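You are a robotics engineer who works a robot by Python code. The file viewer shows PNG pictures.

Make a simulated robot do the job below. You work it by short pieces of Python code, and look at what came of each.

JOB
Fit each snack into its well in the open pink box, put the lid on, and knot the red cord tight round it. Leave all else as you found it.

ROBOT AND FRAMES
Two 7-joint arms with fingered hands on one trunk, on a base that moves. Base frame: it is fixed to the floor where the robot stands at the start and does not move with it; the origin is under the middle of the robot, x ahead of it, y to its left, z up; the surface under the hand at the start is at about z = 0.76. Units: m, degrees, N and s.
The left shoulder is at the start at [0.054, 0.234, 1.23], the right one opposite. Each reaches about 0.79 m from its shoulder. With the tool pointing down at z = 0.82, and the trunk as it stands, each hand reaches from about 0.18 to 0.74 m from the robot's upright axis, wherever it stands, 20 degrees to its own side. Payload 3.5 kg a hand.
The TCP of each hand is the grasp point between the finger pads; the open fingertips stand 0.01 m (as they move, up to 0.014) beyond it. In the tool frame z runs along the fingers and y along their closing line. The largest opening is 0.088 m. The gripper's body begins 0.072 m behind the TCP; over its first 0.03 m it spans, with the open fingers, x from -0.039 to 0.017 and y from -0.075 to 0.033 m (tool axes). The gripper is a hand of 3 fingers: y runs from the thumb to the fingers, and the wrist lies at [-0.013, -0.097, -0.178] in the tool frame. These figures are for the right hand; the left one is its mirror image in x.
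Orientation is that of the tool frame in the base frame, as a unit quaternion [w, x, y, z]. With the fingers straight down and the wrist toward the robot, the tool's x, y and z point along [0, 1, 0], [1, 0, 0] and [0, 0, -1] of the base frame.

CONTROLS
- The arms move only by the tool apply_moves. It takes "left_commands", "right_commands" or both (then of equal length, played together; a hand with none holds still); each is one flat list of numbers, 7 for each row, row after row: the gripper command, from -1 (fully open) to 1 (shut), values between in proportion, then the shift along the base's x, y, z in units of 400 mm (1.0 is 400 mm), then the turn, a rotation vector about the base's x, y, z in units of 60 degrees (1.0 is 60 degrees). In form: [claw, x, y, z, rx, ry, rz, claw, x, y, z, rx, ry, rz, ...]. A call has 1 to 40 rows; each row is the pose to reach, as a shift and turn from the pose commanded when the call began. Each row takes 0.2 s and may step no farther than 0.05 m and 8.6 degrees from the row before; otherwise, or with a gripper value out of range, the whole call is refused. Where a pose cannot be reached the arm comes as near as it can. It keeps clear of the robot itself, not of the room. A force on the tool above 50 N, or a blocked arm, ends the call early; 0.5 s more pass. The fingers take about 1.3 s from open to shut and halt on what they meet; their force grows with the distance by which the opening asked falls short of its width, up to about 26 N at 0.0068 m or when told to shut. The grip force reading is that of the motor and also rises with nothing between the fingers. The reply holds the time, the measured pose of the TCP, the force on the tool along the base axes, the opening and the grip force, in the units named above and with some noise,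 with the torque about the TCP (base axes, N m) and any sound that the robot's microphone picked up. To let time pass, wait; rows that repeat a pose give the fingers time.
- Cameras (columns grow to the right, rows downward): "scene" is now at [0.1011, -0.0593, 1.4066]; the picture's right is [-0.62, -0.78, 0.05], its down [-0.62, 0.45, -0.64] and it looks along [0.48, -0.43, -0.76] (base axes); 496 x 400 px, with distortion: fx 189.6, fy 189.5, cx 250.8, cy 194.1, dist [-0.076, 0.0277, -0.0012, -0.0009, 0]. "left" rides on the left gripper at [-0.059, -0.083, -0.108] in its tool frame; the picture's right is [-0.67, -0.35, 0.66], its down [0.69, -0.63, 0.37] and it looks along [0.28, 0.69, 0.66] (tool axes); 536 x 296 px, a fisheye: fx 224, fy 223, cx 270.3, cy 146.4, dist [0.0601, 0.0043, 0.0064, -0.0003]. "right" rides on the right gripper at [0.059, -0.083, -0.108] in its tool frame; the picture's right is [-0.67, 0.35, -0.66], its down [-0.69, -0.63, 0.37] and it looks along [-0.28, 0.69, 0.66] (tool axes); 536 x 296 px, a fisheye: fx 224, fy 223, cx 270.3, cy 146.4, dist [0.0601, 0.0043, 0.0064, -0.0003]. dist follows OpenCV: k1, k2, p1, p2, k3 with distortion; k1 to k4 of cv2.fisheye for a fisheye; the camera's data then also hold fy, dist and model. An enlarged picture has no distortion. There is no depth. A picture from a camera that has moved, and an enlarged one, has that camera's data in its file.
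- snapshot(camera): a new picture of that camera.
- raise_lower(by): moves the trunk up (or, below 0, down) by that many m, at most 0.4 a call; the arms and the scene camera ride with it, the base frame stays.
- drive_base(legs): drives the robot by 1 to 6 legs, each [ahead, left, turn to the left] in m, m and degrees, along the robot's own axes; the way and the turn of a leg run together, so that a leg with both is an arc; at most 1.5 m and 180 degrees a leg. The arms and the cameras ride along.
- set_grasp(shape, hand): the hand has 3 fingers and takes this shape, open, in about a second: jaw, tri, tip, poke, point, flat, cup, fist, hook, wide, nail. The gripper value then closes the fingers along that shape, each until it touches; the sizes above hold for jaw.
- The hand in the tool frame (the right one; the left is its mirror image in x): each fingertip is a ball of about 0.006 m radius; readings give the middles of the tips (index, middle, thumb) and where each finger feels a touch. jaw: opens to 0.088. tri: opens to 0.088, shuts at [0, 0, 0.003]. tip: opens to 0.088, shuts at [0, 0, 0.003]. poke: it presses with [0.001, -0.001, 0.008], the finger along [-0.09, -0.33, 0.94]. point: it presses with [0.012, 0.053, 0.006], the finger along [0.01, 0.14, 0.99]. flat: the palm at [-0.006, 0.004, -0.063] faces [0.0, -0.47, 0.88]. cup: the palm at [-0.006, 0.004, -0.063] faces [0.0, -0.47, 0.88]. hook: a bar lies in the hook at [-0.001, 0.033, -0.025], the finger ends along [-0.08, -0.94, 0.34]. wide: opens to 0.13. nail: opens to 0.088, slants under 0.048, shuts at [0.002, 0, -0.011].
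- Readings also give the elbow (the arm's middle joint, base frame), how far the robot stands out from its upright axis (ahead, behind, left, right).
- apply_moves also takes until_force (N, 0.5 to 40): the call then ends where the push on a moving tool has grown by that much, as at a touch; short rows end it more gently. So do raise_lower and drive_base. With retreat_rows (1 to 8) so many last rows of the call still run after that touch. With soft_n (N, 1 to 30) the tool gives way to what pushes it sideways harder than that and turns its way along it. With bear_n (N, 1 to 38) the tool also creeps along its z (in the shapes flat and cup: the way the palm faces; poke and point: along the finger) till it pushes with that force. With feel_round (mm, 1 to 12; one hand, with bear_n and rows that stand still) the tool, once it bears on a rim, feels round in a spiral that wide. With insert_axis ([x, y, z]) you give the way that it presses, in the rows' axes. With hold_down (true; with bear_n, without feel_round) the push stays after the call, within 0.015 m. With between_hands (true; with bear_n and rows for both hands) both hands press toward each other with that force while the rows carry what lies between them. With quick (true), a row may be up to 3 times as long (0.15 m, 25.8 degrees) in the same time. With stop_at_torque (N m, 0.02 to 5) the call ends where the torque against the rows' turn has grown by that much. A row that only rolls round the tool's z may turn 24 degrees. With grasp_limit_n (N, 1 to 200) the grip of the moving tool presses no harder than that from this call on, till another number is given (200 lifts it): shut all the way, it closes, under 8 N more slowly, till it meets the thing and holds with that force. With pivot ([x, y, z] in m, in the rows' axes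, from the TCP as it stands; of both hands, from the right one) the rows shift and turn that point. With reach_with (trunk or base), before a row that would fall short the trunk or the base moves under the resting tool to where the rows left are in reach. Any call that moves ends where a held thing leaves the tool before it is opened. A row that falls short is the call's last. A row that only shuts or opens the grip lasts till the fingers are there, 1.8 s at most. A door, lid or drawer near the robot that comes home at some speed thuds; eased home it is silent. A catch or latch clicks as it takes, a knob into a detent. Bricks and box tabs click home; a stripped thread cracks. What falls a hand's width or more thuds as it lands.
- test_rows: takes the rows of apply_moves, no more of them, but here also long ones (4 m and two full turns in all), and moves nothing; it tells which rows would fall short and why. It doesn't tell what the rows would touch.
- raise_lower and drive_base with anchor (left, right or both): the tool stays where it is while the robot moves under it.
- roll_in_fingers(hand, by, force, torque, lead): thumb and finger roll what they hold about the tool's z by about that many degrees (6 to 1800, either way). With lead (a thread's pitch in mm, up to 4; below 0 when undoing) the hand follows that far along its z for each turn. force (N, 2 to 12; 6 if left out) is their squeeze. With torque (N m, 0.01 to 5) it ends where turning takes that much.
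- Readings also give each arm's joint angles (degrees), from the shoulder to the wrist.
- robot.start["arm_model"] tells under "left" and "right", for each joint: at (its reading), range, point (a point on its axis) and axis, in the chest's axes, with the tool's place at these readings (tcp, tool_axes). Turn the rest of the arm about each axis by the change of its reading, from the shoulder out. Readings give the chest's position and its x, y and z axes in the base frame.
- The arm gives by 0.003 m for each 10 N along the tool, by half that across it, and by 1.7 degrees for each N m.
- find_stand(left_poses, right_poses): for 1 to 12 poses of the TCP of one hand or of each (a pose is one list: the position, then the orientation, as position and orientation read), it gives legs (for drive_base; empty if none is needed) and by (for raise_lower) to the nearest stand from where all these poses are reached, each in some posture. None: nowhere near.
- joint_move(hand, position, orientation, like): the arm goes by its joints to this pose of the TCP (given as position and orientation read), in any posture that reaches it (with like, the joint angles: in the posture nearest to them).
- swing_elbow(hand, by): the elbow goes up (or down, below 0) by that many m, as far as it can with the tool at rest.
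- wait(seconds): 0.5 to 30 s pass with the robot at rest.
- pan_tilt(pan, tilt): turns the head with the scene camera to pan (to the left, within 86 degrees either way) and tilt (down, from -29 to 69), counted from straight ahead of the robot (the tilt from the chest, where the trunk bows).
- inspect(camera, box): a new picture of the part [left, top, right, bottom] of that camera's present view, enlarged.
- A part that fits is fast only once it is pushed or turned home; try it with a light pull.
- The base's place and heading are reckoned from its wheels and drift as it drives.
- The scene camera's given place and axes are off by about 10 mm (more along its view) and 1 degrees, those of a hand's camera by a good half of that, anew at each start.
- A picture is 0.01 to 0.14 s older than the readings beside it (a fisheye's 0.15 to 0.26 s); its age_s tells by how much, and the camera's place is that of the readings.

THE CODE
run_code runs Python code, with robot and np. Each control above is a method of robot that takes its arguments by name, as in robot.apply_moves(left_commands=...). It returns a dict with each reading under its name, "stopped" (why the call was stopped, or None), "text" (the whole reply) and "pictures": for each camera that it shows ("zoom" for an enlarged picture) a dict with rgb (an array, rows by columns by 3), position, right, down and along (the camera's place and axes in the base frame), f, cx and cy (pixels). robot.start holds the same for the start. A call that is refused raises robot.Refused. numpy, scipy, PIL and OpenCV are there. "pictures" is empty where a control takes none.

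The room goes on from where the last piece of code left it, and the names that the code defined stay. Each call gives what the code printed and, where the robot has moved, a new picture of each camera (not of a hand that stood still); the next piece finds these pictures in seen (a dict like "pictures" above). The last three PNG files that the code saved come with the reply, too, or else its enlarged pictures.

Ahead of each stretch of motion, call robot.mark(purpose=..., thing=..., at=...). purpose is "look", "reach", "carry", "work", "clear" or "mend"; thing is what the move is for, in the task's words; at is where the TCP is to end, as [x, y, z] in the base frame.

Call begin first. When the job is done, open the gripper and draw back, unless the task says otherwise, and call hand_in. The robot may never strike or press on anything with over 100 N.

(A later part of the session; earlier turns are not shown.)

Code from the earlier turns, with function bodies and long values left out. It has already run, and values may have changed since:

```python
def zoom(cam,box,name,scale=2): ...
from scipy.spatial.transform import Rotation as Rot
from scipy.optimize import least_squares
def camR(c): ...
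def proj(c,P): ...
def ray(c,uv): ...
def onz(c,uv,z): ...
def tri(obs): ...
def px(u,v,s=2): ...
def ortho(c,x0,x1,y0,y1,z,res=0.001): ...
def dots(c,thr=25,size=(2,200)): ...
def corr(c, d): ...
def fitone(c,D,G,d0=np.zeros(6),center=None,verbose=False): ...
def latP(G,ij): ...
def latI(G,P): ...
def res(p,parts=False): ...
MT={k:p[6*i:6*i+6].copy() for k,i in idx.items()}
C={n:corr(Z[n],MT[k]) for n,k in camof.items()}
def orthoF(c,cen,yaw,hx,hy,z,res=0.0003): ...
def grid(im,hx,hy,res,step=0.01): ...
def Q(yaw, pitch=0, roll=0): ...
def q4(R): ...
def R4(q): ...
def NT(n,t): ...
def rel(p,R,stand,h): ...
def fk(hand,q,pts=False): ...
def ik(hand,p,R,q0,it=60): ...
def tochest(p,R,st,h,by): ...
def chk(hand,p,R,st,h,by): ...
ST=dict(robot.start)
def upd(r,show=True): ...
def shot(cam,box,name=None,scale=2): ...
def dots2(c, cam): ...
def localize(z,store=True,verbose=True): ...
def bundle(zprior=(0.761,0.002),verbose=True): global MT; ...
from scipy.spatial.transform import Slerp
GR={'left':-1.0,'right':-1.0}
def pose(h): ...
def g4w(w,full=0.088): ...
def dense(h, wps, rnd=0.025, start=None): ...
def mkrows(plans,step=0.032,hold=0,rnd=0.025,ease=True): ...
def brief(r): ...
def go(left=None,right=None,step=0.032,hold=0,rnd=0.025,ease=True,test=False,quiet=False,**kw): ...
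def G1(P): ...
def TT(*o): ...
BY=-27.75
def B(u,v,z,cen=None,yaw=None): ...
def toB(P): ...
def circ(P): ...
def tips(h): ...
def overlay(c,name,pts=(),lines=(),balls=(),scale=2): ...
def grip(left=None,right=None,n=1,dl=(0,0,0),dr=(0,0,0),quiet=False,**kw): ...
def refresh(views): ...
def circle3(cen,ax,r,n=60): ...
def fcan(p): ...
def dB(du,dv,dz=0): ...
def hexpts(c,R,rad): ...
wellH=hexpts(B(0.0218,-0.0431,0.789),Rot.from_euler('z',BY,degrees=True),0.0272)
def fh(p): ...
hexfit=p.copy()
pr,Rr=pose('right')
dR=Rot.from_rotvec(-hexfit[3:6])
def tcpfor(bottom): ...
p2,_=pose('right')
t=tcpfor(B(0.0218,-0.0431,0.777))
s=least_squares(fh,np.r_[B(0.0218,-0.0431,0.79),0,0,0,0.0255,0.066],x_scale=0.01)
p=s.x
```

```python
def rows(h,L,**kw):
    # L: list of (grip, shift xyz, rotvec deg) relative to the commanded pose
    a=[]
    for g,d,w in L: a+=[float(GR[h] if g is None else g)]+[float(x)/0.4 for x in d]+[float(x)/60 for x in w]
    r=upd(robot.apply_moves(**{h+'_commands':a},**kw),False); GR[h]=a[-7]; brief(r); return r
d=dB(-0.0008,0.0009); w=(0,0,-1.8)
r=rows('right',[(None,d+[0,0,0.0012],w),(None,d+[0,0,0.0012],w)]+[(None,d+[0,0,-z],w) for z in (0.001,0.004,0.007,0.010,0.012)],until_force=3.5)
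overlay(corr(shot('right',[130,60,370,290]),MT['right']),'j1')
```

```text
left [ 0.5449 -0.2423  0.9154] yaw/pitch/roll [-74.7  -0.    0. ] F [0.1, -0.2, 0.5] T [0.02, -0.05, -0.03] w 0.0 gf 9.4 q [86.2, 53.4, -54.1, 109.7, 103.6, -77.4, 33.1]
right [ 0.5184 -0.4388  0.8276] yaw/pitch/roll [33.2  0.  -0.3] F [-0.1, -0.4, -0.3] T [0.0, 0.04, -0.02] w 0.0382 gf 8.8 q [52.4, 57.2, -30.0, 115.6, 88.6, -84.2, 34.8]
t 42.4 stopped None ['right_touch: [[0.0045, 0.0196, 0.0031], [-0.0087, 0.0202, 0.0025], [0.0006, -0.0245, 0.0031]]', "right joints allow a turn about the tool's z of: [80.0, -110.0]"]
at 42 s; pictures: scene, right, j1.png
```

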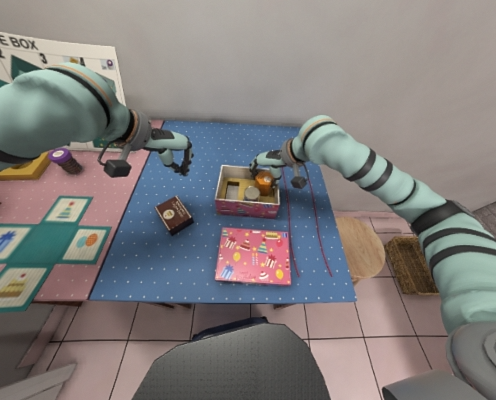

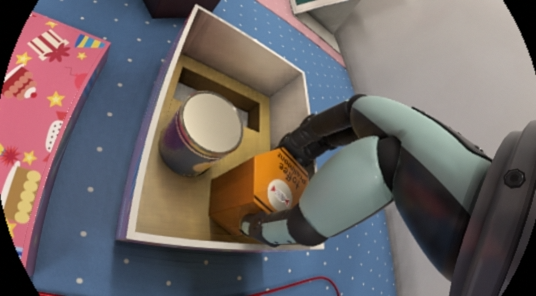

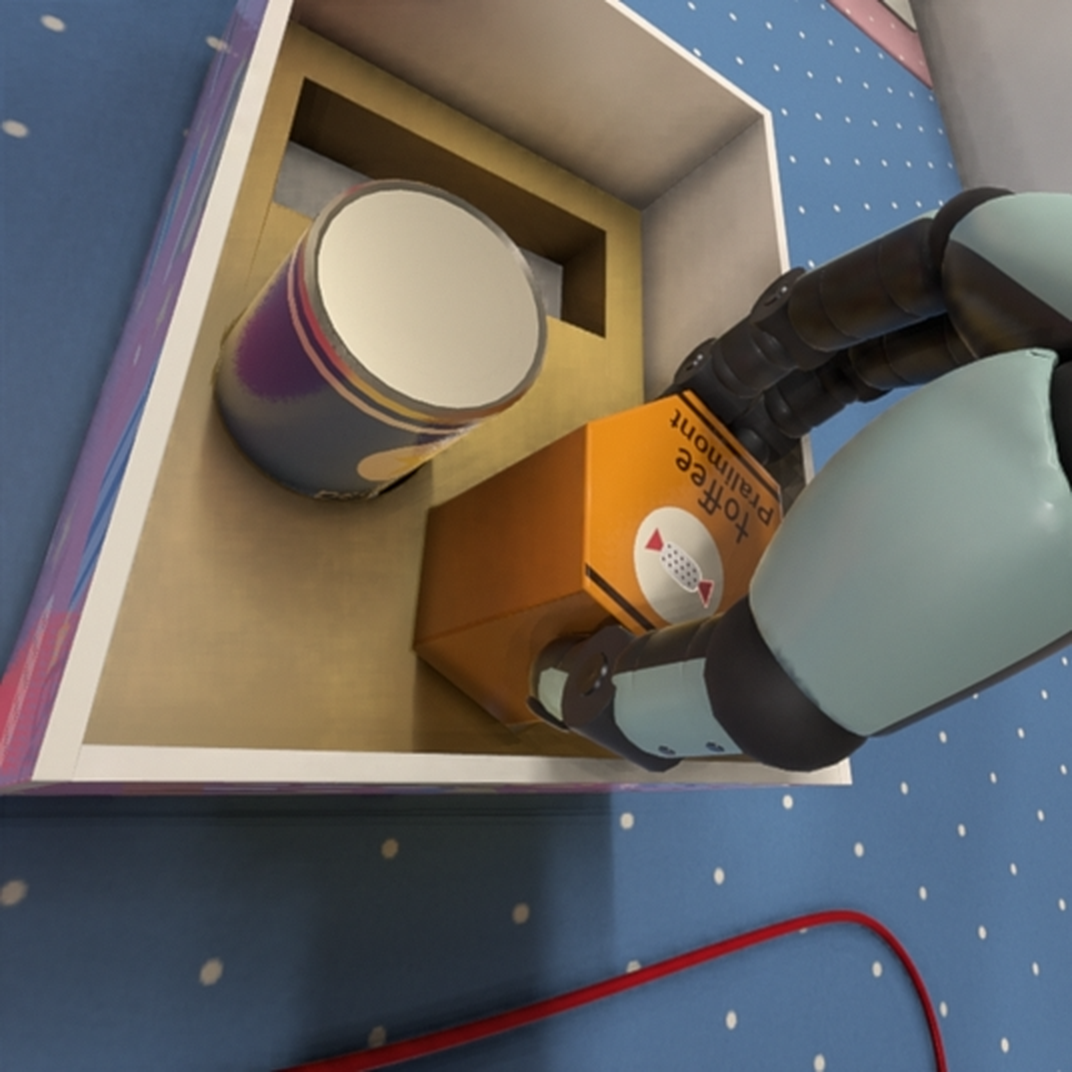

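```python
robot.mark(purpose='clear',thing='toffee box',at=[float(x) for x in B(-0.03,-0.14,0.93)])
r=grip(right=g4w(0.048))
pr,_=pose('right')
r=go(None,[(pr+[0,0,0.06],),(B(-0.04,-0.14,0.93),Q(BY+50))],step=0.028)
refresh([('i1','scene',[130,115,350,305],[205,150,290,218]),('i2','right',[30,0,330,296],[110,10,290,200]),('i3','left',[200,10,460,296],[290,180,440,296])])
Rb=Rot.from_euler('z',BY,degrees=True)
def rect(c,R,a,b): return c+R.apply(np.array([[a,b,0],[a,-b,0],[-a,-b,0],[-a,b,0],[a,b,0]]))
for n in ['i1','i2','i3']: overlay(C[n],n,lines=[hexpts(B(0.0218,-0.0431,0.831),Rb,0.0257),rect(B(0,0,0.8383),Rb,0.0586,0.08),rect(B(0,0.045,0.789),Rb,0.0427,0.018)])
```

```text
left [ 0.545  -0.2421  0.9153] yaw/pitch/roll [-74.7  -0.    0. ] F [0.5, 0.5, 0.5] T [0.03, 0.0, -0.02] w 0.0 gf 9.8 q [86.2, 53.4, -54.1, 109.7, 103.6, -77.4, 33.1]
right [ 0.5186 -0.4385  0.8277] yaw/pitch/roll [33.3 -0.  -0.4] F [1.5, 0.6, 0.5] T [-0.01, 0.03, -0.03] w 0.0485 gf 0.0 q [52.4, 57.2, -30.0, 115.5, 88.5, -84.2, 34.8]
t 43.5 stopped None ['left_mean force: [0.2, -0.18, 0.03]', 'right_mean force: [0.17, 0.41, -0.29]', 'right_touch: [-, -, [-0.0035, -0.0411, -0.0079]]', "right joints allow a turn about the tool's z of: [80.0, -110.0]"]
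left [ 0.5448 -0.2426  0.9154] yaw/pitch/roll [-74.7  -0.    0. ] F [0.6, 0.1, -0.4] T [0.03, 0.0, 0.03] w 0.0 gf 10.0 q [86.2, 53.4, -54.1, 109.5, 103.6, -77.4, 33.0]
right [ 0.4129 -0.4979  0.9297] yaw/pitch/roll [22.2 -0.1  0.1] F [0.3, -0.2, 0.6] T [-0.05, 0.02, -0.01] w 0.0484 gf 0.1 q [38.8, 88.0, -7.1, 135.2, 107.0, -79.9, 48.5]
t 45.6 stopped None ["right joints allow a turn about the tool's z of: [70.0, -80.0]"]
scene dots 306 277 rms 0.15 shift [-0.001  0.   ]
right dots 91 87 rms 0.2 shift [-0.0004  0.0021]
left dots 153 152 rms 0.19 shift [ 0.0003 -0.0002]
at 46 s; pictures: scene, right, i1.png, i2.png, i3.png
```

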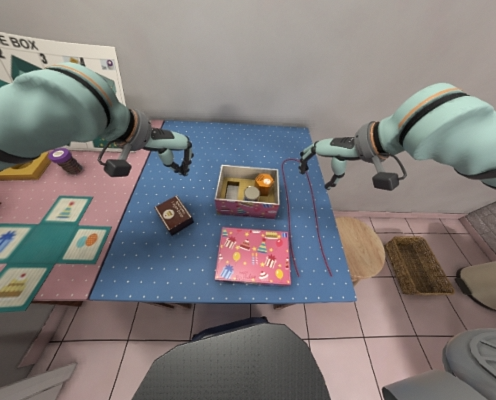

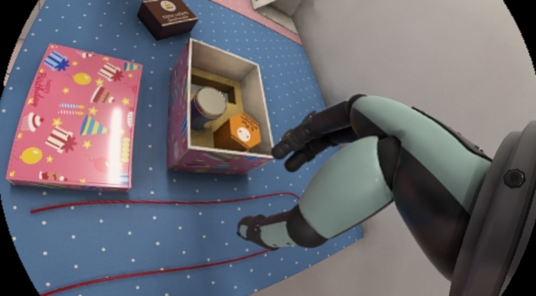

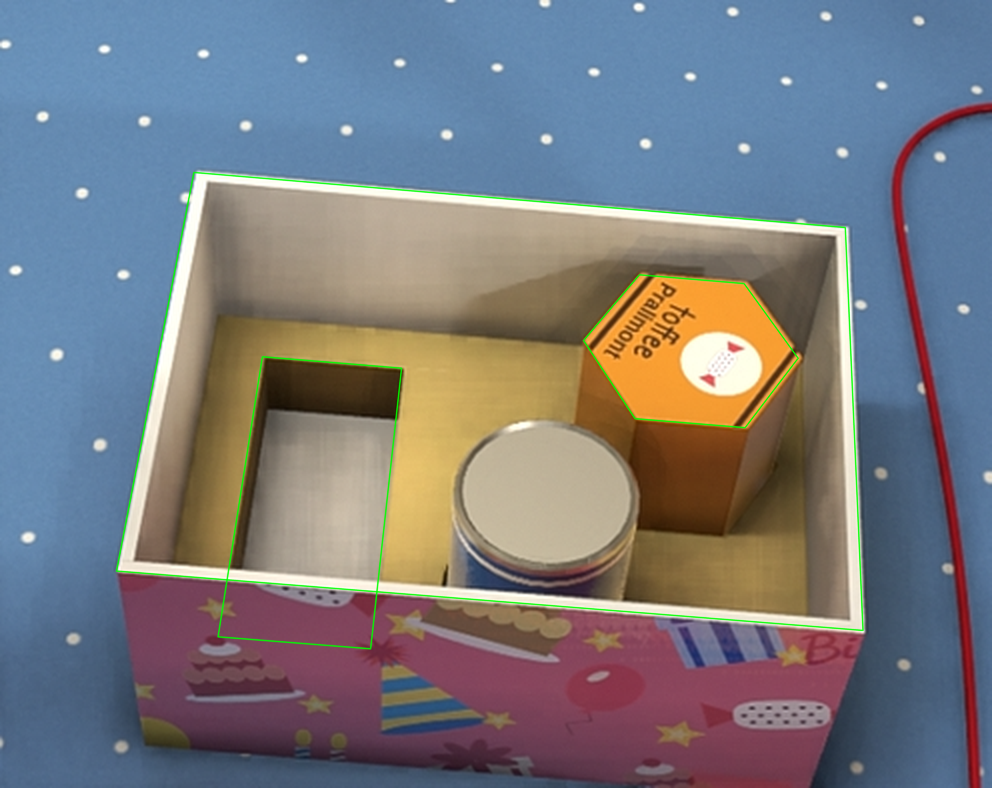

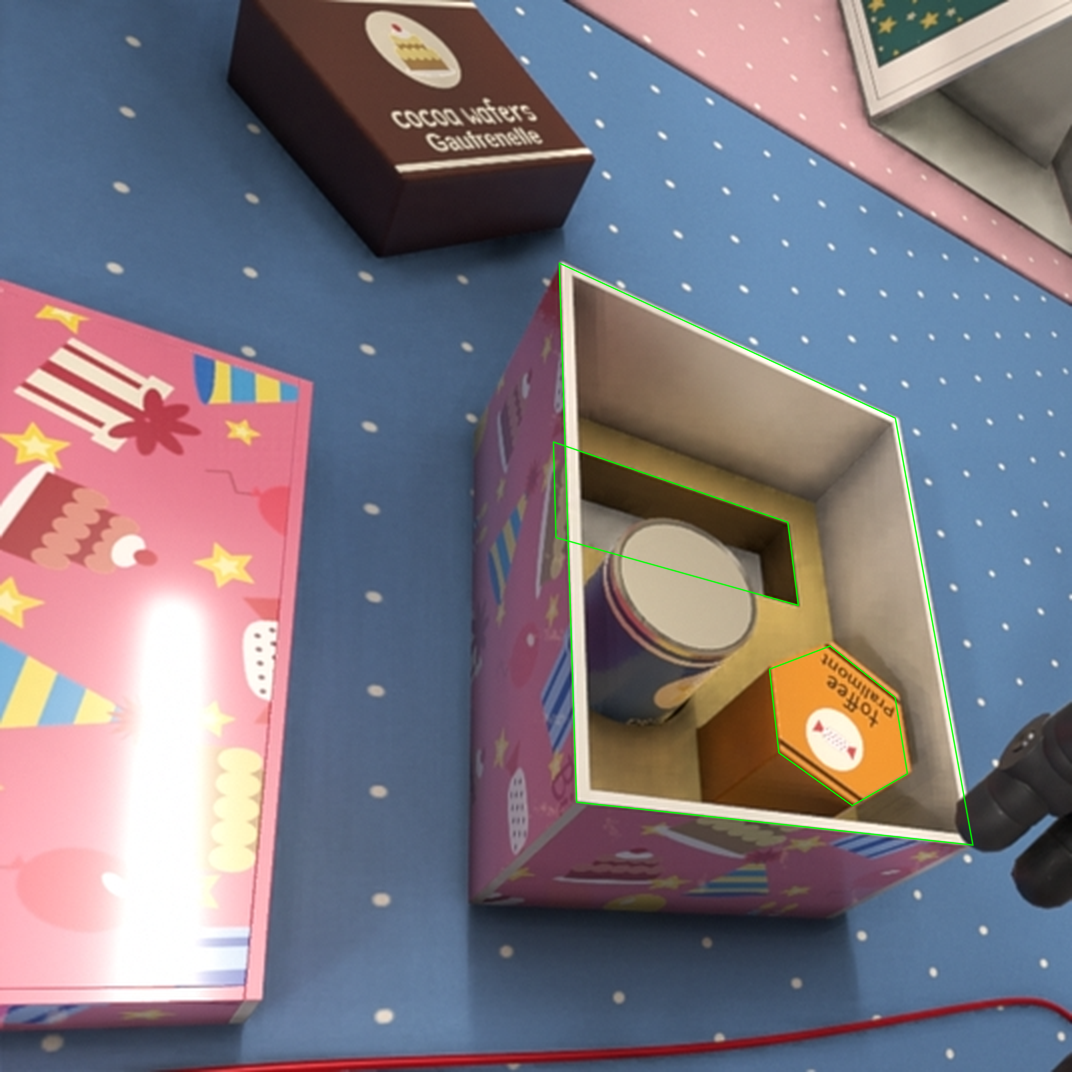

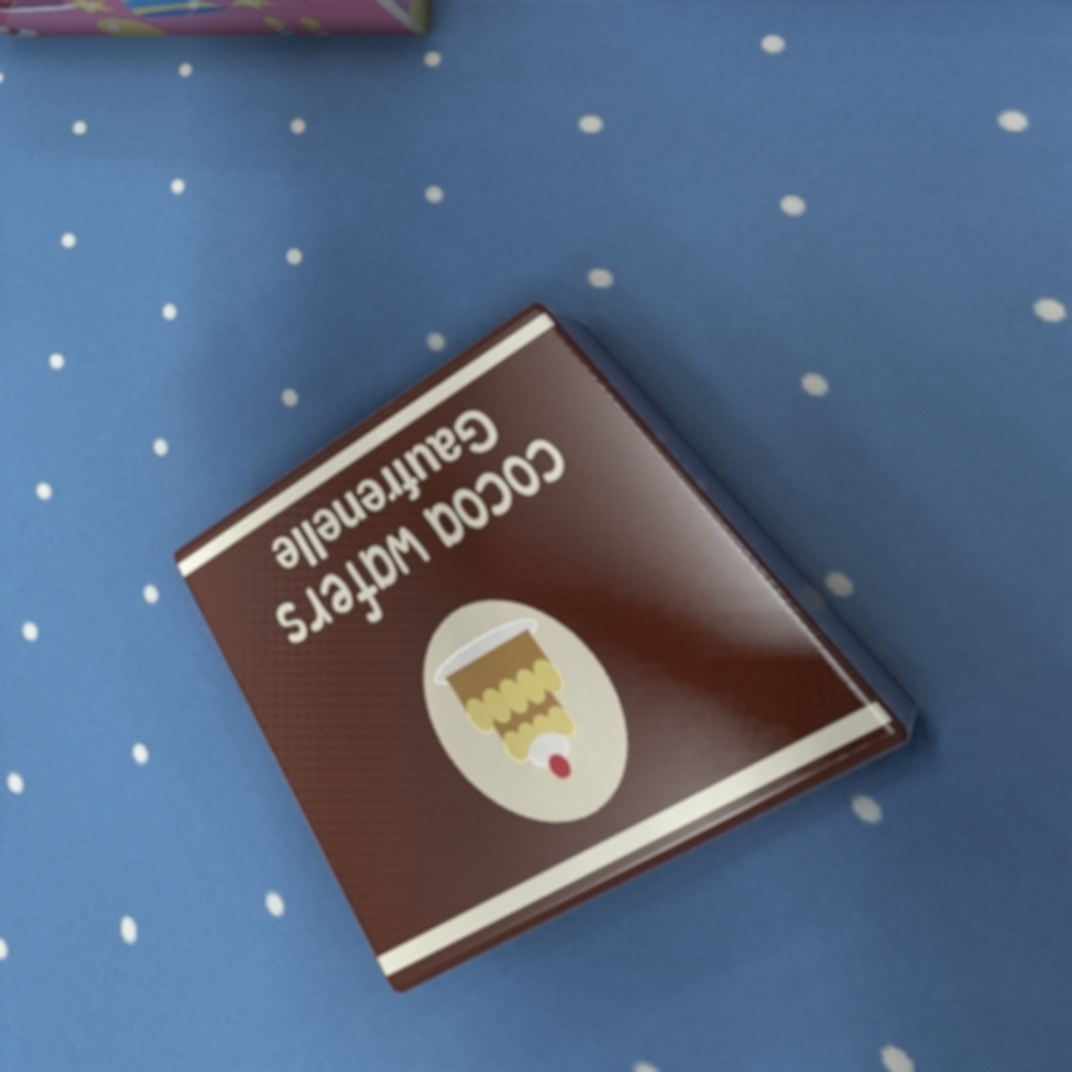

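```python
Wq=onz(C['i3'],[px(175,556),px(537,303),px(908,738),px(399,993)],0.7957); print(Wq,Wq.mean(0),np.linalg.norm(Wq-np.roll(Wq,1,0),axis=1))
d=Wq[0]+Wq[3]-Wq[1]-Wq[2]; wy=np.degrees(np.arctan2(d[1],d[0])); print(wy)
wc=(Wq.mean(0)+np.array([0.5347,-0.1888,0.7957]))/2; wy=(wy+15)/2
Rg=Q(wy,0,-58); up=np.array([np.cos(np.radians(wy+90)),np.sin(np.radians(wy+90)),0])
tipc=np.r_[wc[:2],0.7795]+up*(0.032-0.0135)
wg=tipc-Rg.apply([0.001,0,0.003]); print(wg)
Lw=[(wg+[0,0.01,0.085],Q(wy-10,0,-45)),(wg+[0,0,0.04],Rg),(wg,),(wg+[0,0,0.05],Q(wy,0,-13)),(wg+[0,0,0.11],Q(wy-10,0,32)),(B(0,0.045,0.905),Q(BY,0,32)),(B(0,0.045,0.835),)]
r=go(Lw,None,test=True,step=0.036)
```

```text
[[ 0.5823 -0.209   0.7957]
 [ 0.5025 -0.2302  0.7957]
 [ 0.4861 -0.1672  0.7957]
 [ 0.5658 -0.1463  0.7957]] [ 0.5342 -0.1882  0.7957] [0.0649 0.0826 0.0651 0.0824]
14.744505526850922
[ 0.5292 -0.1687  0.7819]
Traceback (most recent call last):
  File "code44", line 9, in <module>
    r=go(Lw,None,test=True,step=0.036)
  File "code21", line 46, in go
    r=robot.test_rows(**args); print(n,'rows:',r['text']); return r
Refused: commands must be a list of 7 to 280 entries
at 46 s; pictures: none, as the robot has not moved
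```

```python
r=go(Lw,None,test=True,step=0.07,ease=False)
def mychk(h,p,R,q0=None):
    CH=np.array(ST['chest position']); CA=Rot.from_matrix(np.array(ST['chest axes']).T)
    q,e=ik(h,CA.inv().apply(np.array(p)-CH),CA.inv()*R,ST[h+'_joint angles'] if q0 is None else q0,150); x,T,P,A=fk(h,q,True)
    return q,e,CA.apply(P)+CH
q=None; Rl=None
for w in Lw:
    Rl=w[1] if len(w)>1 else Rl; q,e,P=mychk('left',w[0],Rl,q); print(q.round(0),round(e,4),'elbow',P[3],'wrist',P[5])
```

```text
18 rows: every row is in reach
left fingertips at the last pose, as now bent (base frame): [[0.538, -0.359, 0.829], [0.544, -0.347, 0.838], [0.537, -0.352, 0.834]]
[ 47.  65. -39. 140.  49. -76. 135.] 0.0 elbow [0.3781 0.2483 0.9417] wrist [ 0.4212 -0.0327  0.9837]
[ 31.  53. -40. 137.  19. -70. 145.] 0.0 elbow [0.3264 0.2344 0.862 ] wrist [ 0.3951 -0.0413  0.9054]
[ 28.  51. -42. 131.  10. -62. 144.] 0.0001 elbow [0.3098 0.2326 0.8482] wrist [ 0.3951 -0.0413  0.8655]
[  61.   41.  -46.  130.   85. -146.  160.] 0.0001 elbow [0.4365 0.1262 0.9022] wrist [ 0.4221 -0.1428  1.0023]
[ 110.   37.  -85.  110.  139. -160.  167.] 0.0 elbow [0.4904 0.0169 1.1073] wrist [ 0.4397 -0.26    1.0495]
[  93.    6.  -57.   84.   90. -157.  113.] 0.0001 elbow [ 0.4483 -0.1071  0.9889] wrist [ 0.413  -0.3827  1.0625]
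[  85.    4.  -61.   83.   73. -144.  104.] 0.0 elbow [ 0.4367 -0.1     0.9462] wrist [ 0.4131 -0.3827  0.9925]
at 46 s; pictures: scene
```

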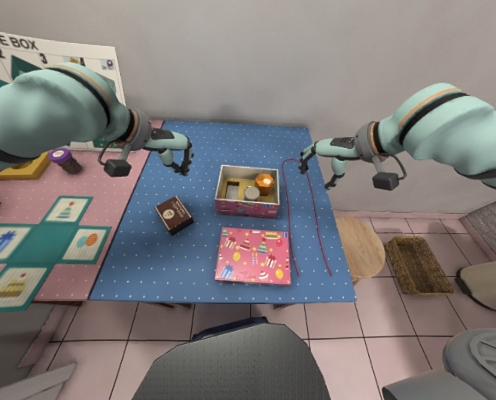

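```python
robot.mark(purpose='mend',thing='wafer box',at=[float(x) for x in wg])
r=upd(robot.set_grasp(shape='wide',hand='left'),False); GR['left']=-1.0; print(ST['left_fingertips'],ST['left_gripper_width'])
r=go([(wg+[0,0.01,0.085],Q(wy-10,0,-45),g4w(0.106,0.13)),(wg+[0,0,0.035],Rg)],None,step=0.03)
print(ST['left_fingertips'])
refresh([('i1','scene',[130,115,350,305],[125,165,225,245]),('i3','left',[150,0,480,296],[190,60,420,296])])
for n in ['i1','i3']: overlay(C[n],n,balls=tips('left'),lines=[np.r_[Wq,Wq[:1]]])
```

```text
[[-0.0054, 0.0661, -0.009], [0.0096, 0.0672, -0.0076], [0.0006, -0.0657, -0.0084]] 0.1219
left [ 0.5291 -0.1701  0.8163] yaw/pitch/roll [ 15.    0.1 -57.9] F [0.5, 0.0, -0.4] T [-0.03, 0.0, -0.02] w 0.1062 gf 0.0 q [28.9, 51.7, -37.9, 136.1, 18.9, -68.6, 142.3]
right [ 0.4131 -0.4976  0.9295] yaw/pitch/roll [22.2 -0.1  0.1] F [-1.0, 0.1, 0.7] T [0.01, 0.03, -0.02] w 0.0484 gf 0.2 q [39.2, 87.9, -7.3, 135.0, 107.2, -80.1, 48.5]
t 51.4 stopped None ["left joints allow a turn about the tool's z of: [310.0, -50.0]"]
[[-0.0048, 0.0587, -0.0035], [0.0093, 0.0589, -0.0024], [0.0004, -0.059, -0.0025]]
scene dots 323 300 rms 0.14 shift [-0.001 -0.   ]
left dots 150 148 rms 0.13 shift [-0.001  -0.0016]
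at 51 s; pictures: scene, left, i1.png, i3.png
```

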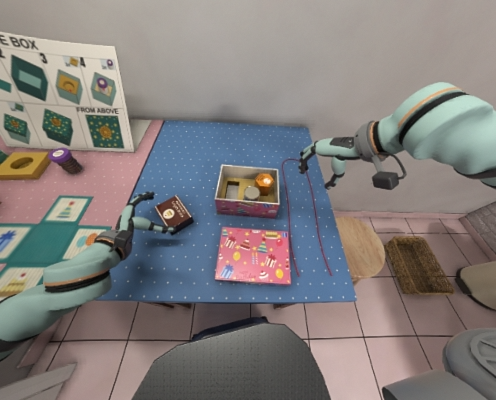

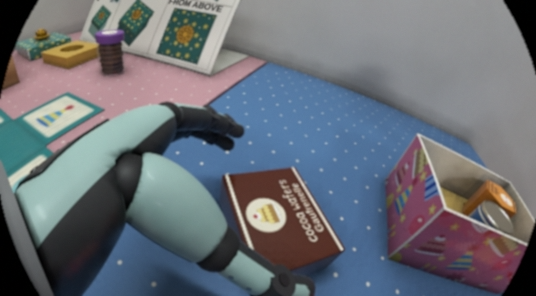

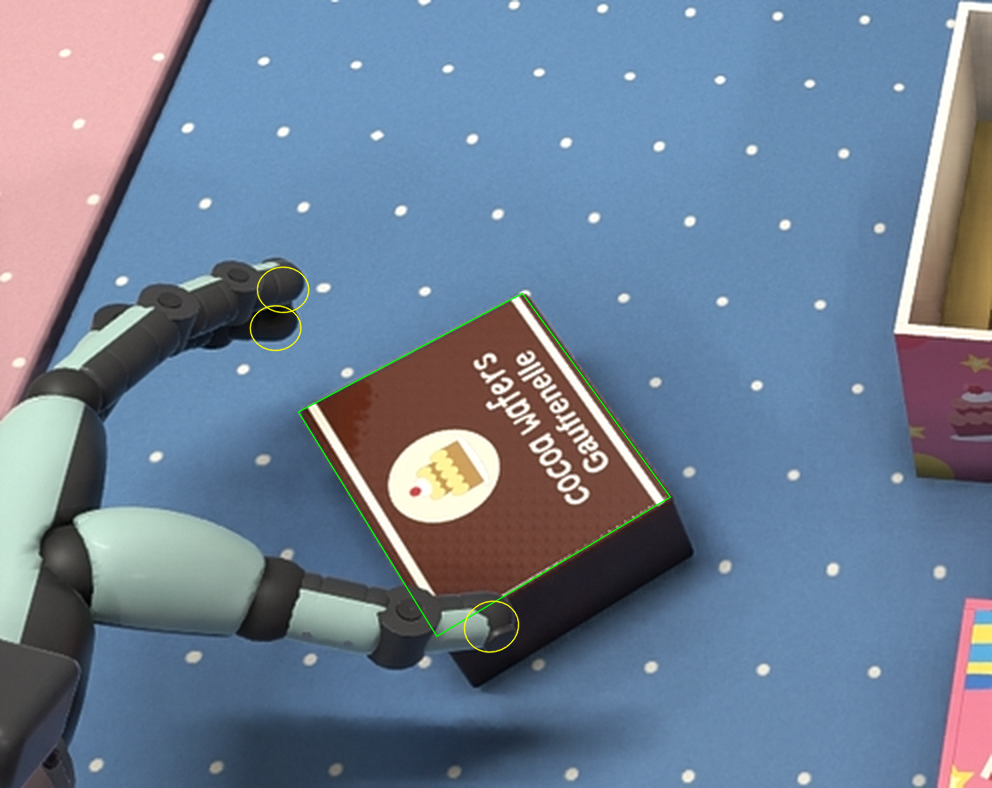

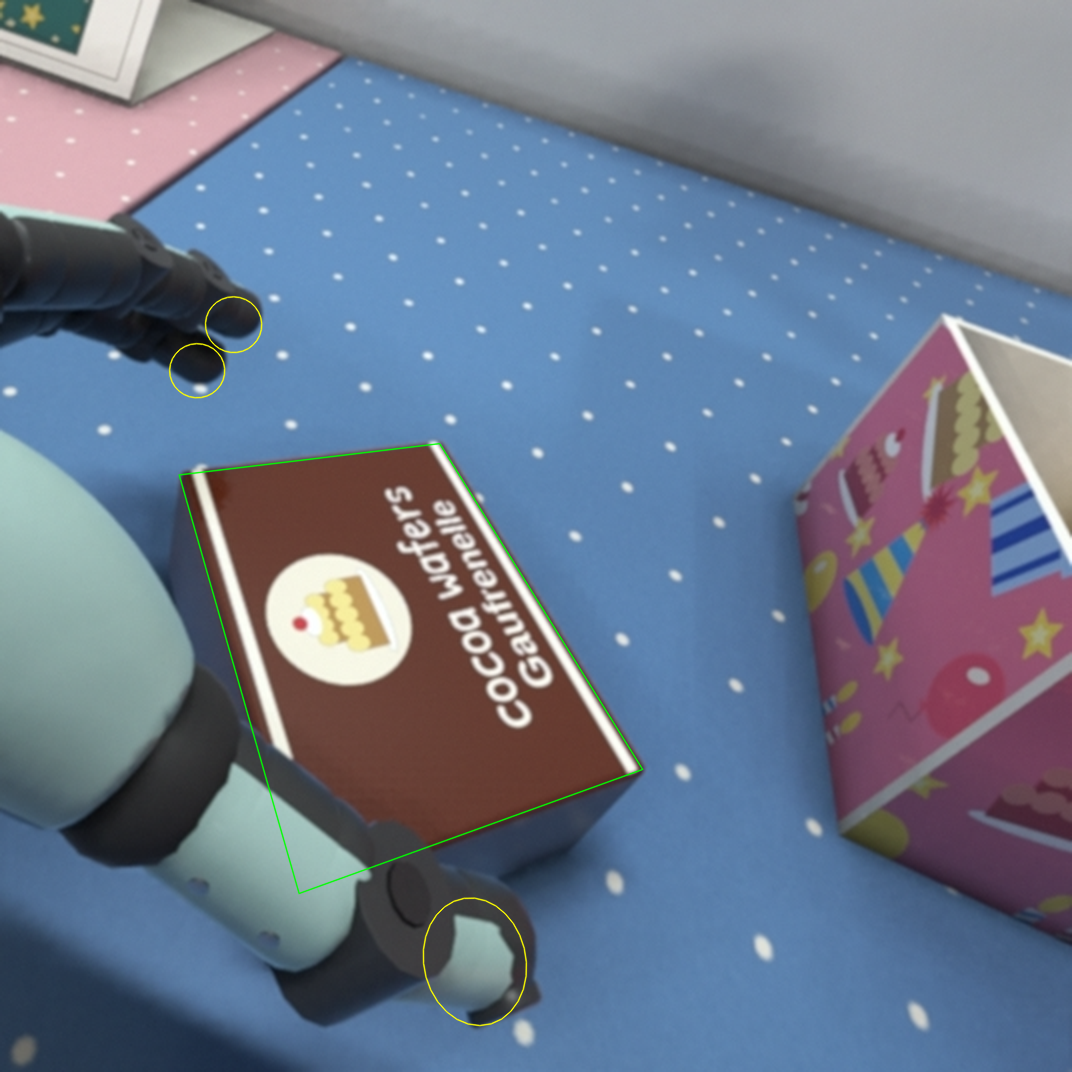

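```python
r=go([(wg+[0,0.0005,0.0005],Rg,g4w(0.098,0.13))],None,step=0.015)
r=grip(left=1,grasp_limit_n=8); print(ST['left_fingertips'])
refresh([('i1','scene',[130,115,350,305],[125,170,225,250]),('i3','left',[150,0,480,296],[170,70,400,296])])
for n in ['i1','i3']: overlay(C[n],n,balls=tips('left'),lines=[np.r_[Wq,Wq[:1]]])
```

```text
left [ 0.5296 -0.1677  0.7826] yaw/pitch/roll [ 14.9  -0.2 -58.3] F [0.3, 0.3, -0.2] T [-0.01, 0.02, -0.02] w 0.1015 gf 0.2 q [25.0, 50.1, -39.3, 131.9, 11.7, -61.6, 141.0]
right [ 0.413  -0.4975  0.9298] yaw/pitch/roll [22.2 -0.1  0.1] F [0.0, -0.7, -0.4] T [-0.05, 0.0, -0.02] w 0.0484 gf 0.1 q [39.2, 87.9, -7.3, 135.0, 107.2, -80.1, 48.5]
t 52.5 stopped None ["left joints allow a turn about the tool's z of: [300.0, -60.0]"]
left [ 0.5298 -0.1678  0.7826] yaw/pitch/roll [ 14.9  -0.2 -58.3] F [0.1, 0.2, 0.5] T [-0.03, -0.01, -0.01] w 0.0862 gf 0.8 q [25.1, 50.0, -39.3, 131.8, 11.6, -61.5, 140.9]
right [ 0.413  -0.4974  0.9297] yaw/pitch/roll [22.2 -0.1  0.1] F [-0.2, -0.1, 0.3] T [-0.02, 0.01, -0.02] w 0.0484 gf 0.0 q [39.2, 87.9, -7.3, 135.0, 107.2, -80.1, 48.5]
t 53.4 stopped None ['left_mean force: [-0.09, -0.06, 0.42]', 'left_touch: [[-0.0053, 0.04, -0.0143], [0.0094, 0.0403, 0.0042], [-0.0022, -0.0445, -0.0097]]', 'right_mean force: [-0.32, -0.25, 0.07]', "left joints allow a turn about the tool's z of: [300.0, -60.0]"]
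[[-0.0051, 0.053, 0.0009], [0.0091, 0.0442, 0.005], [-0.0004, -0.054, -0.0005]]
scene dots 314 294 rms 0.14 shift [-0.001   0.0001]
left dots 125 123 rms 0.16 shift [ 0.0024 -0.0024]
at 53 s; pictures: scene, left, i1.png, i3.png
```

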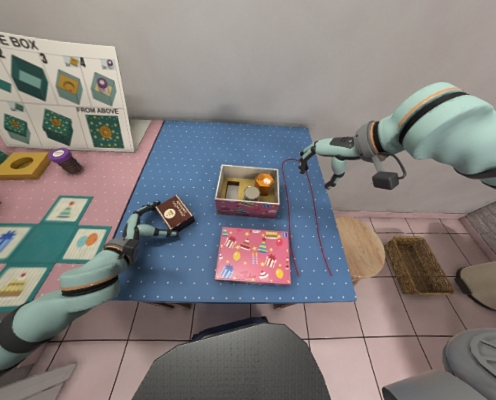

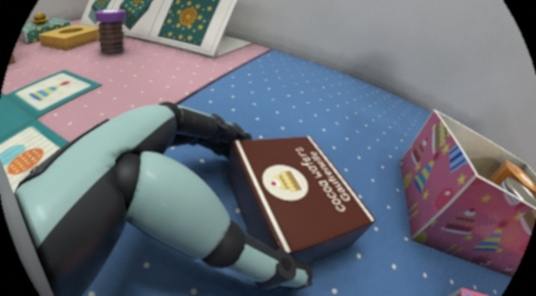

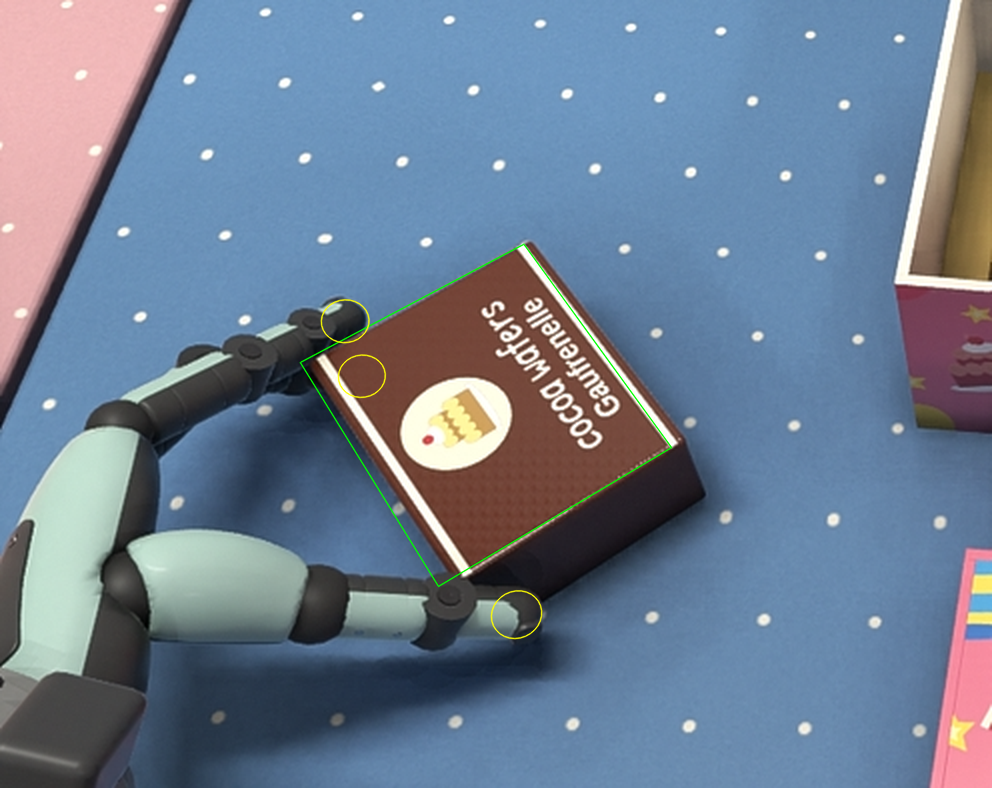

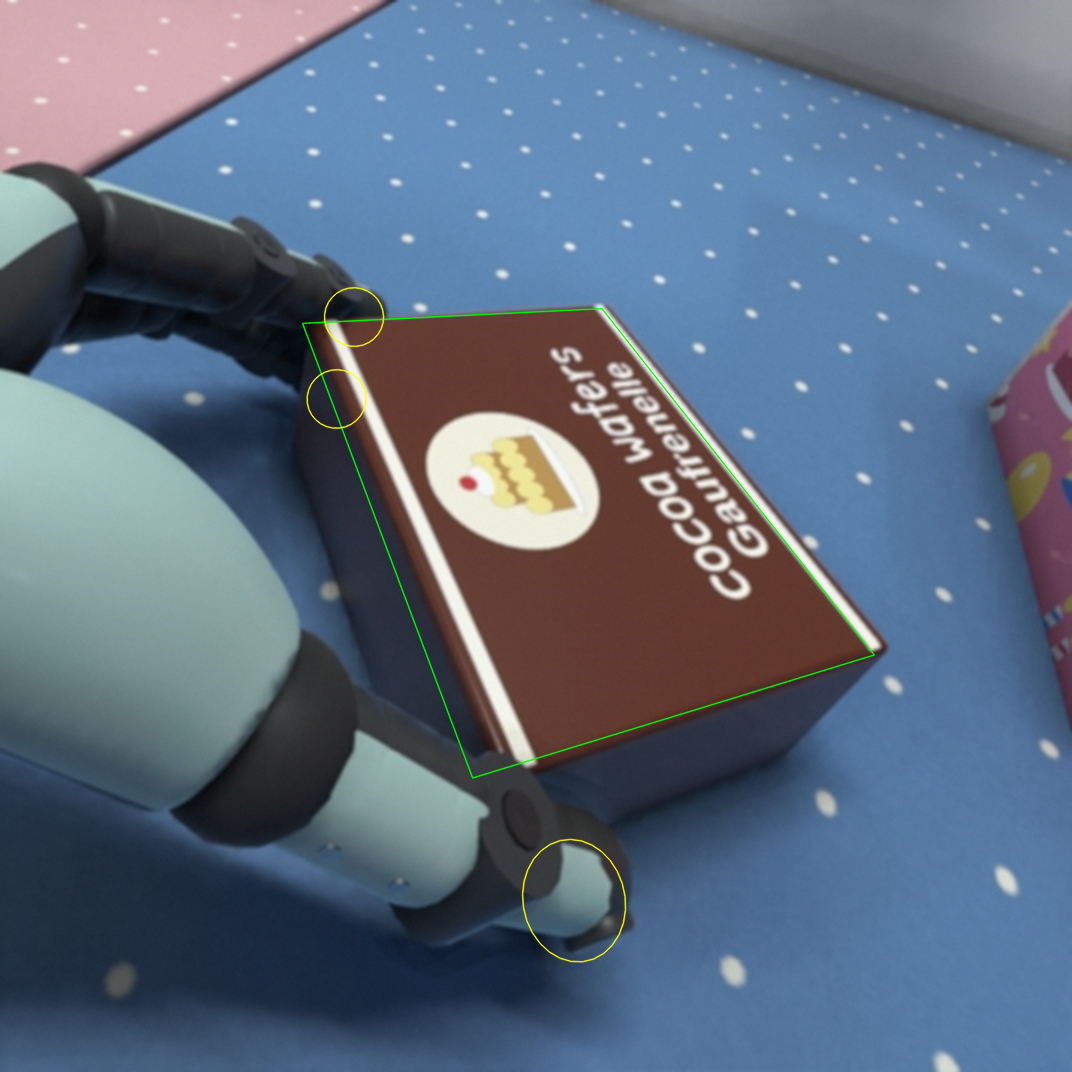

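```python
e=onz(C['i1'],[px(530,241),px(683,440)],0.7957); e2=onz(C['i1'],[px(706,494)],0.763); print(e,e2)
f=e[0]-e[1]; f/=np.linalg.norm(f); piv=np.r_[e.mean(0)[:2],0.763]; print(np.degrees(np.arctan2(f[1],f[0])))
p0,R0=pose('left')
def arc(a0,a1,n):
    out=[]
    for a in np.linspace(a0,a1,n+1)[1:]:
        dR=Rot.from_rotvec(f*np.radians(a)); out.append((piv+dR.apply(p0-piv),dR*R0))
    return out
robot.mark(purpose='mend',thing='wafer box',at=[float(x) for x in arc(0,90,1)[0][0]])
r=go(arc(0,40,5),None,step=0.022,rnd=0.005); print(ST['left_fingertips'])
refresh([('i1','scene',[130,115,350,305],[135,160,235,240])]); overlay(C['i1'],'i1')
overlay(shot('left',[170,70,400,296]),'i3')
```

```text
[[ 0.5826 -0.2109  0.7957]
 [ 0.5034 -0.2336  0.7957]] [[ 0.5038 -0.2343  0.763 ]]
15.984588986952845
left [ 0.5365 -0.1917  0.8125] yaw/pitch/roll [ 15.3  -1.2 -18. ] F [-0.1, 0.2, 0.6] T [-0.05, 0.04, -0.04] w 0.0813 gf 8.2 q [55.4, 36.3, -43.2, 126.9, 71.5, -136.7, 150.5]
right [ 0.4129 -0.4977  0.9296] yaw/pitch/roll [22.2 -0.1  0.1] F [-0.1, 0.1, 0.1] T [0.03, 0.0, 0.01] w 0.0484 gf 0.0 q [39.1, 88.0, -7.3, 135.1, 107.2, -80.0, 48.5]
t 56.1 stopped None ['left_touch: [[-0.0049, 0.0387, -0.0091], [0.0092, 0.0383, 0.0039], [-0.0008, -0.0452, 0.003]]', "left joints allow a turn about the tool's z of: [90.0, -10.0]"]
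[[-0.0055, 0.046, 0.0033], [0.0093, 0.0424, 0.0025], [0.0006, -0.0495, 0.0019]]
scene dots 312 292 rms 0.15 shift [-0.0009  0.    ]
at 56 s; pictures: scene, left, i1.png, i3.png
```

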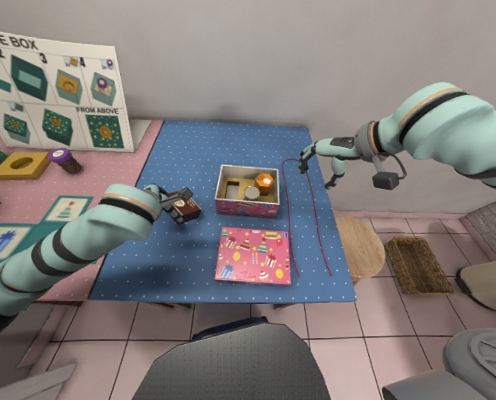

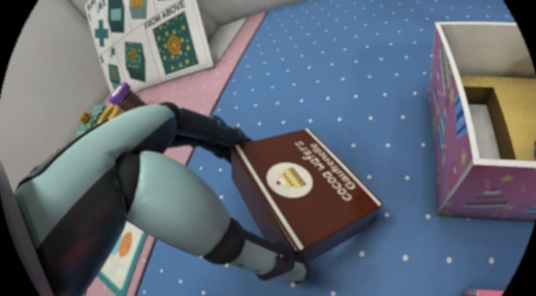

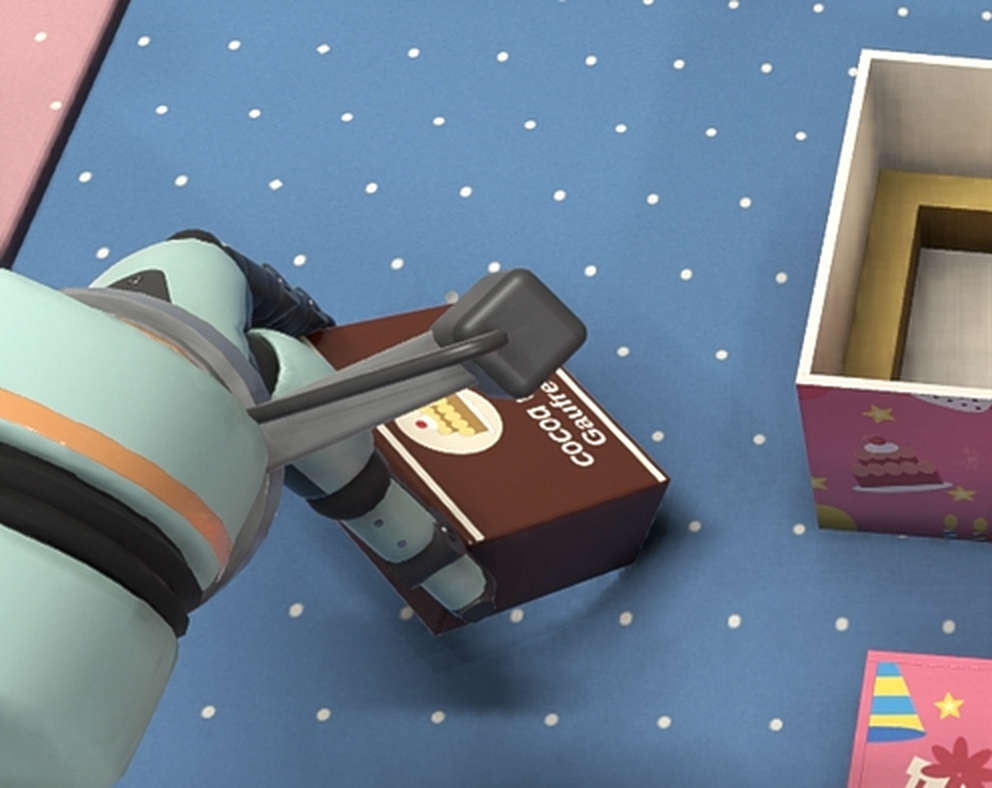

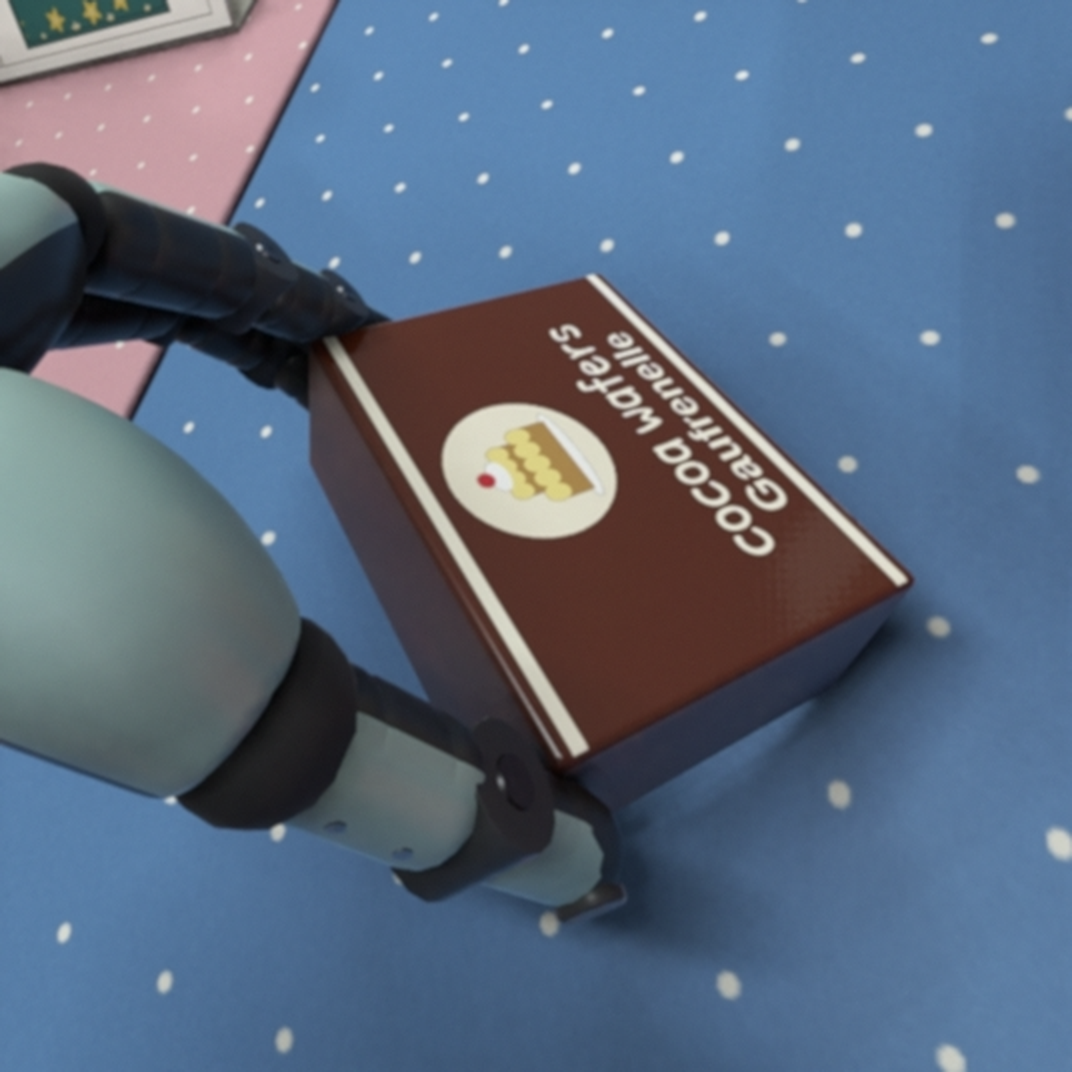

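```python
refresh([('i3','left',[150,0,480,296],[170,70,400,296])])
WD=np.array([0.0823,0.0327,0.0645])
def wcorner(p,s): # s: (+1 far/-1 near, +1 left/-1 right(label side), 0 bottom/1 top); p: bottom centre, rotvec
    return p[:3]+Rot.from_rotvec(p[3:6]).apply([s[0]*WD[0]/2,s[1]*WD[1]/2,s[2]*WD[2]])
def fitw(ob,p0):
    def f(p):
        r=[]
        for n,s,u,v in ob:
            P=wcorner(p,s); r+=list((proj(C[n],P)[0]-px(u,v))*np.linalg.norm(P-C[n]['position'])/C[n]['f']*1000)
        return np.array(r)
    s=least_squares(f,p0,x_scale=0.01); print('res mm',np.abs(s.fun).mean().round(2),np.abs(s.fun).max().round(2),'bottom',s.x[:3],'ypr',Rot.from_rotvec(s.x[3:]).as_euler('ZYX',degrees=True)); return s.x
ob=[('i1',(-1,-1,0),669,481),('i1',(-1,-1,1),476,545),('i1',(-1,1,0),635,562),('i1',(-1,1,1),437,635),
('i3',(1,-1,1),313,345),('i3',(1,-1,0),600,275),('i3',(-1,-1,0),914,580),('i3',(-1,-1,1),565,775),('i3',(1,1,1),310,462),('i3',(-1,1,0),820,695)]
pw=fitw(ob,np.r_[0.545,-0.23,0.775,(Rot.from_euler('z',16,degrees=True)*Rot.from_euler('x',-50,degrees=True)).as_rotvec()])
pl,Rl=pose('left'); Rw_=Rot.from_rotvec(pw[3:]); print('tips in box frame',Rw_.inv().apply(tips('left')-pw[:3])); print([wcorner(pw,(a,1,0)) for a in (1,-1)])
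```

```text
left dots 145 144 rms 0.15 shift [ 0.0055 -0.003 ]
res mm 0.63 2.39 bottom [ 0.5523 -0.2362  0.778 ] ypr [ 20.9967  -3.1558 -56.8651]
tips in box frame [[ 0.048  -0.0048  0.0466]
 [ 0.0456  0.0062  0.0568]
 [-0.0462 -0.0018  0.0633]]
[array([ 0.5881, -0.2128,  0.7666]), array([ 0.5114, -0.2423,  0.7621])]
at 56 s; pictures: 153_zoom.png, 154_zoom.png
```

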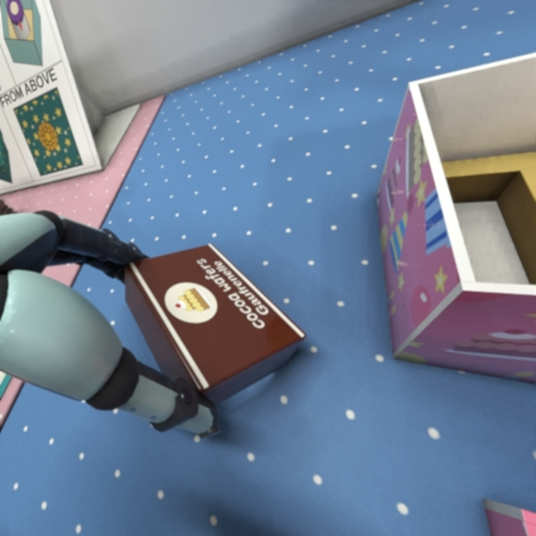

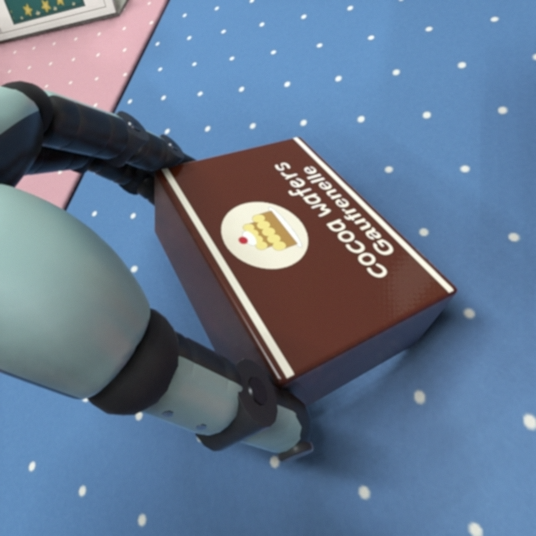

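```python
pv=wcorner(pw,(-1,1,0)); Rend=Rot.from_euler('ZYX',[19,0,-4],degrees=True); sl=Slerp([0,1],Rot.concatenate([Rw_,Rend]))
path=[]
for t in np.linspace(0,1,7)[1:]:
    dR=sl(t)*Rw_.inv(); path.append((pv+dR.apply(pl-pv)+[0,0,0.0003],dR*Rl))
print(path[-1][0])
go(path,None,test=True,step=0.022,rnd=0.005)
r=go(path,None,step=0.022,rnd=0.005); print(ST['left_fingertips'])
refresh([('i1','scene',[130,115,350,305],[145,155,245,235]),('i2','right',[30,0,330,296],[90,0,230,110])]); overlay(C['i1'],'i1'); overlay(C['i2'],'i2')
overlay(shot('left',[170,70,400,296]),'i3')
```

```text
[ 0.5582 -0.2423  0.8219]
15 rows: every row is in reach
left fingertips at the last pose, as now bent (base frame): [[0.602, -0.231, 0.813], [0.596, -0.22, 0.821], [0.512, -0.257, 0.829]]
left [ 0.5372 -0.1923  0.8135] yaw/pitch/roll [ 15.3  -1.3 -17.5] F [0.0, -0.5, -0.4] T [0.02, 0.03, -0.02] w 0.0661 gf 0.2 q [55.8, 35.9, -43.3, 126.4, 72.4, -137.7, 150.8]
right [ 0.4129 -0.4977  0.9297] yaw/pitch/roll [22.2 -0.1  0.1] F [-0.3, -0.6, 0.1] T [-0.04, 0.0, 0.03] w 0.0484 gf 0.0 q [39.1, 88.0, -7.2, 135.1, 107.2, -80.0, 48.5]
t 56.8 stopped stopped in row 2 (left hand): the held thing left the tool; the commanded pose is now the measured one ["left joints allow a turn about the tool's z of: [340.0, -10.0]", 'stopped in row 2 (left hand): the held thing left the tool; the commanded pose is now the measured one']
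[[-0.0046, 0.0403, 0.0042], [0.0087, 0.0326, 0.0028], [0.0007, -0.0397, 0.0033]]
scene dots 305 287 rms 0.15 shift [-0.0011  0.0001]
right dots 99 92 rms 0.21 shift [-0.0005 -0.0006]
at 59 s; pictures: scene, left, i1.png, i2.png, i3.png
```

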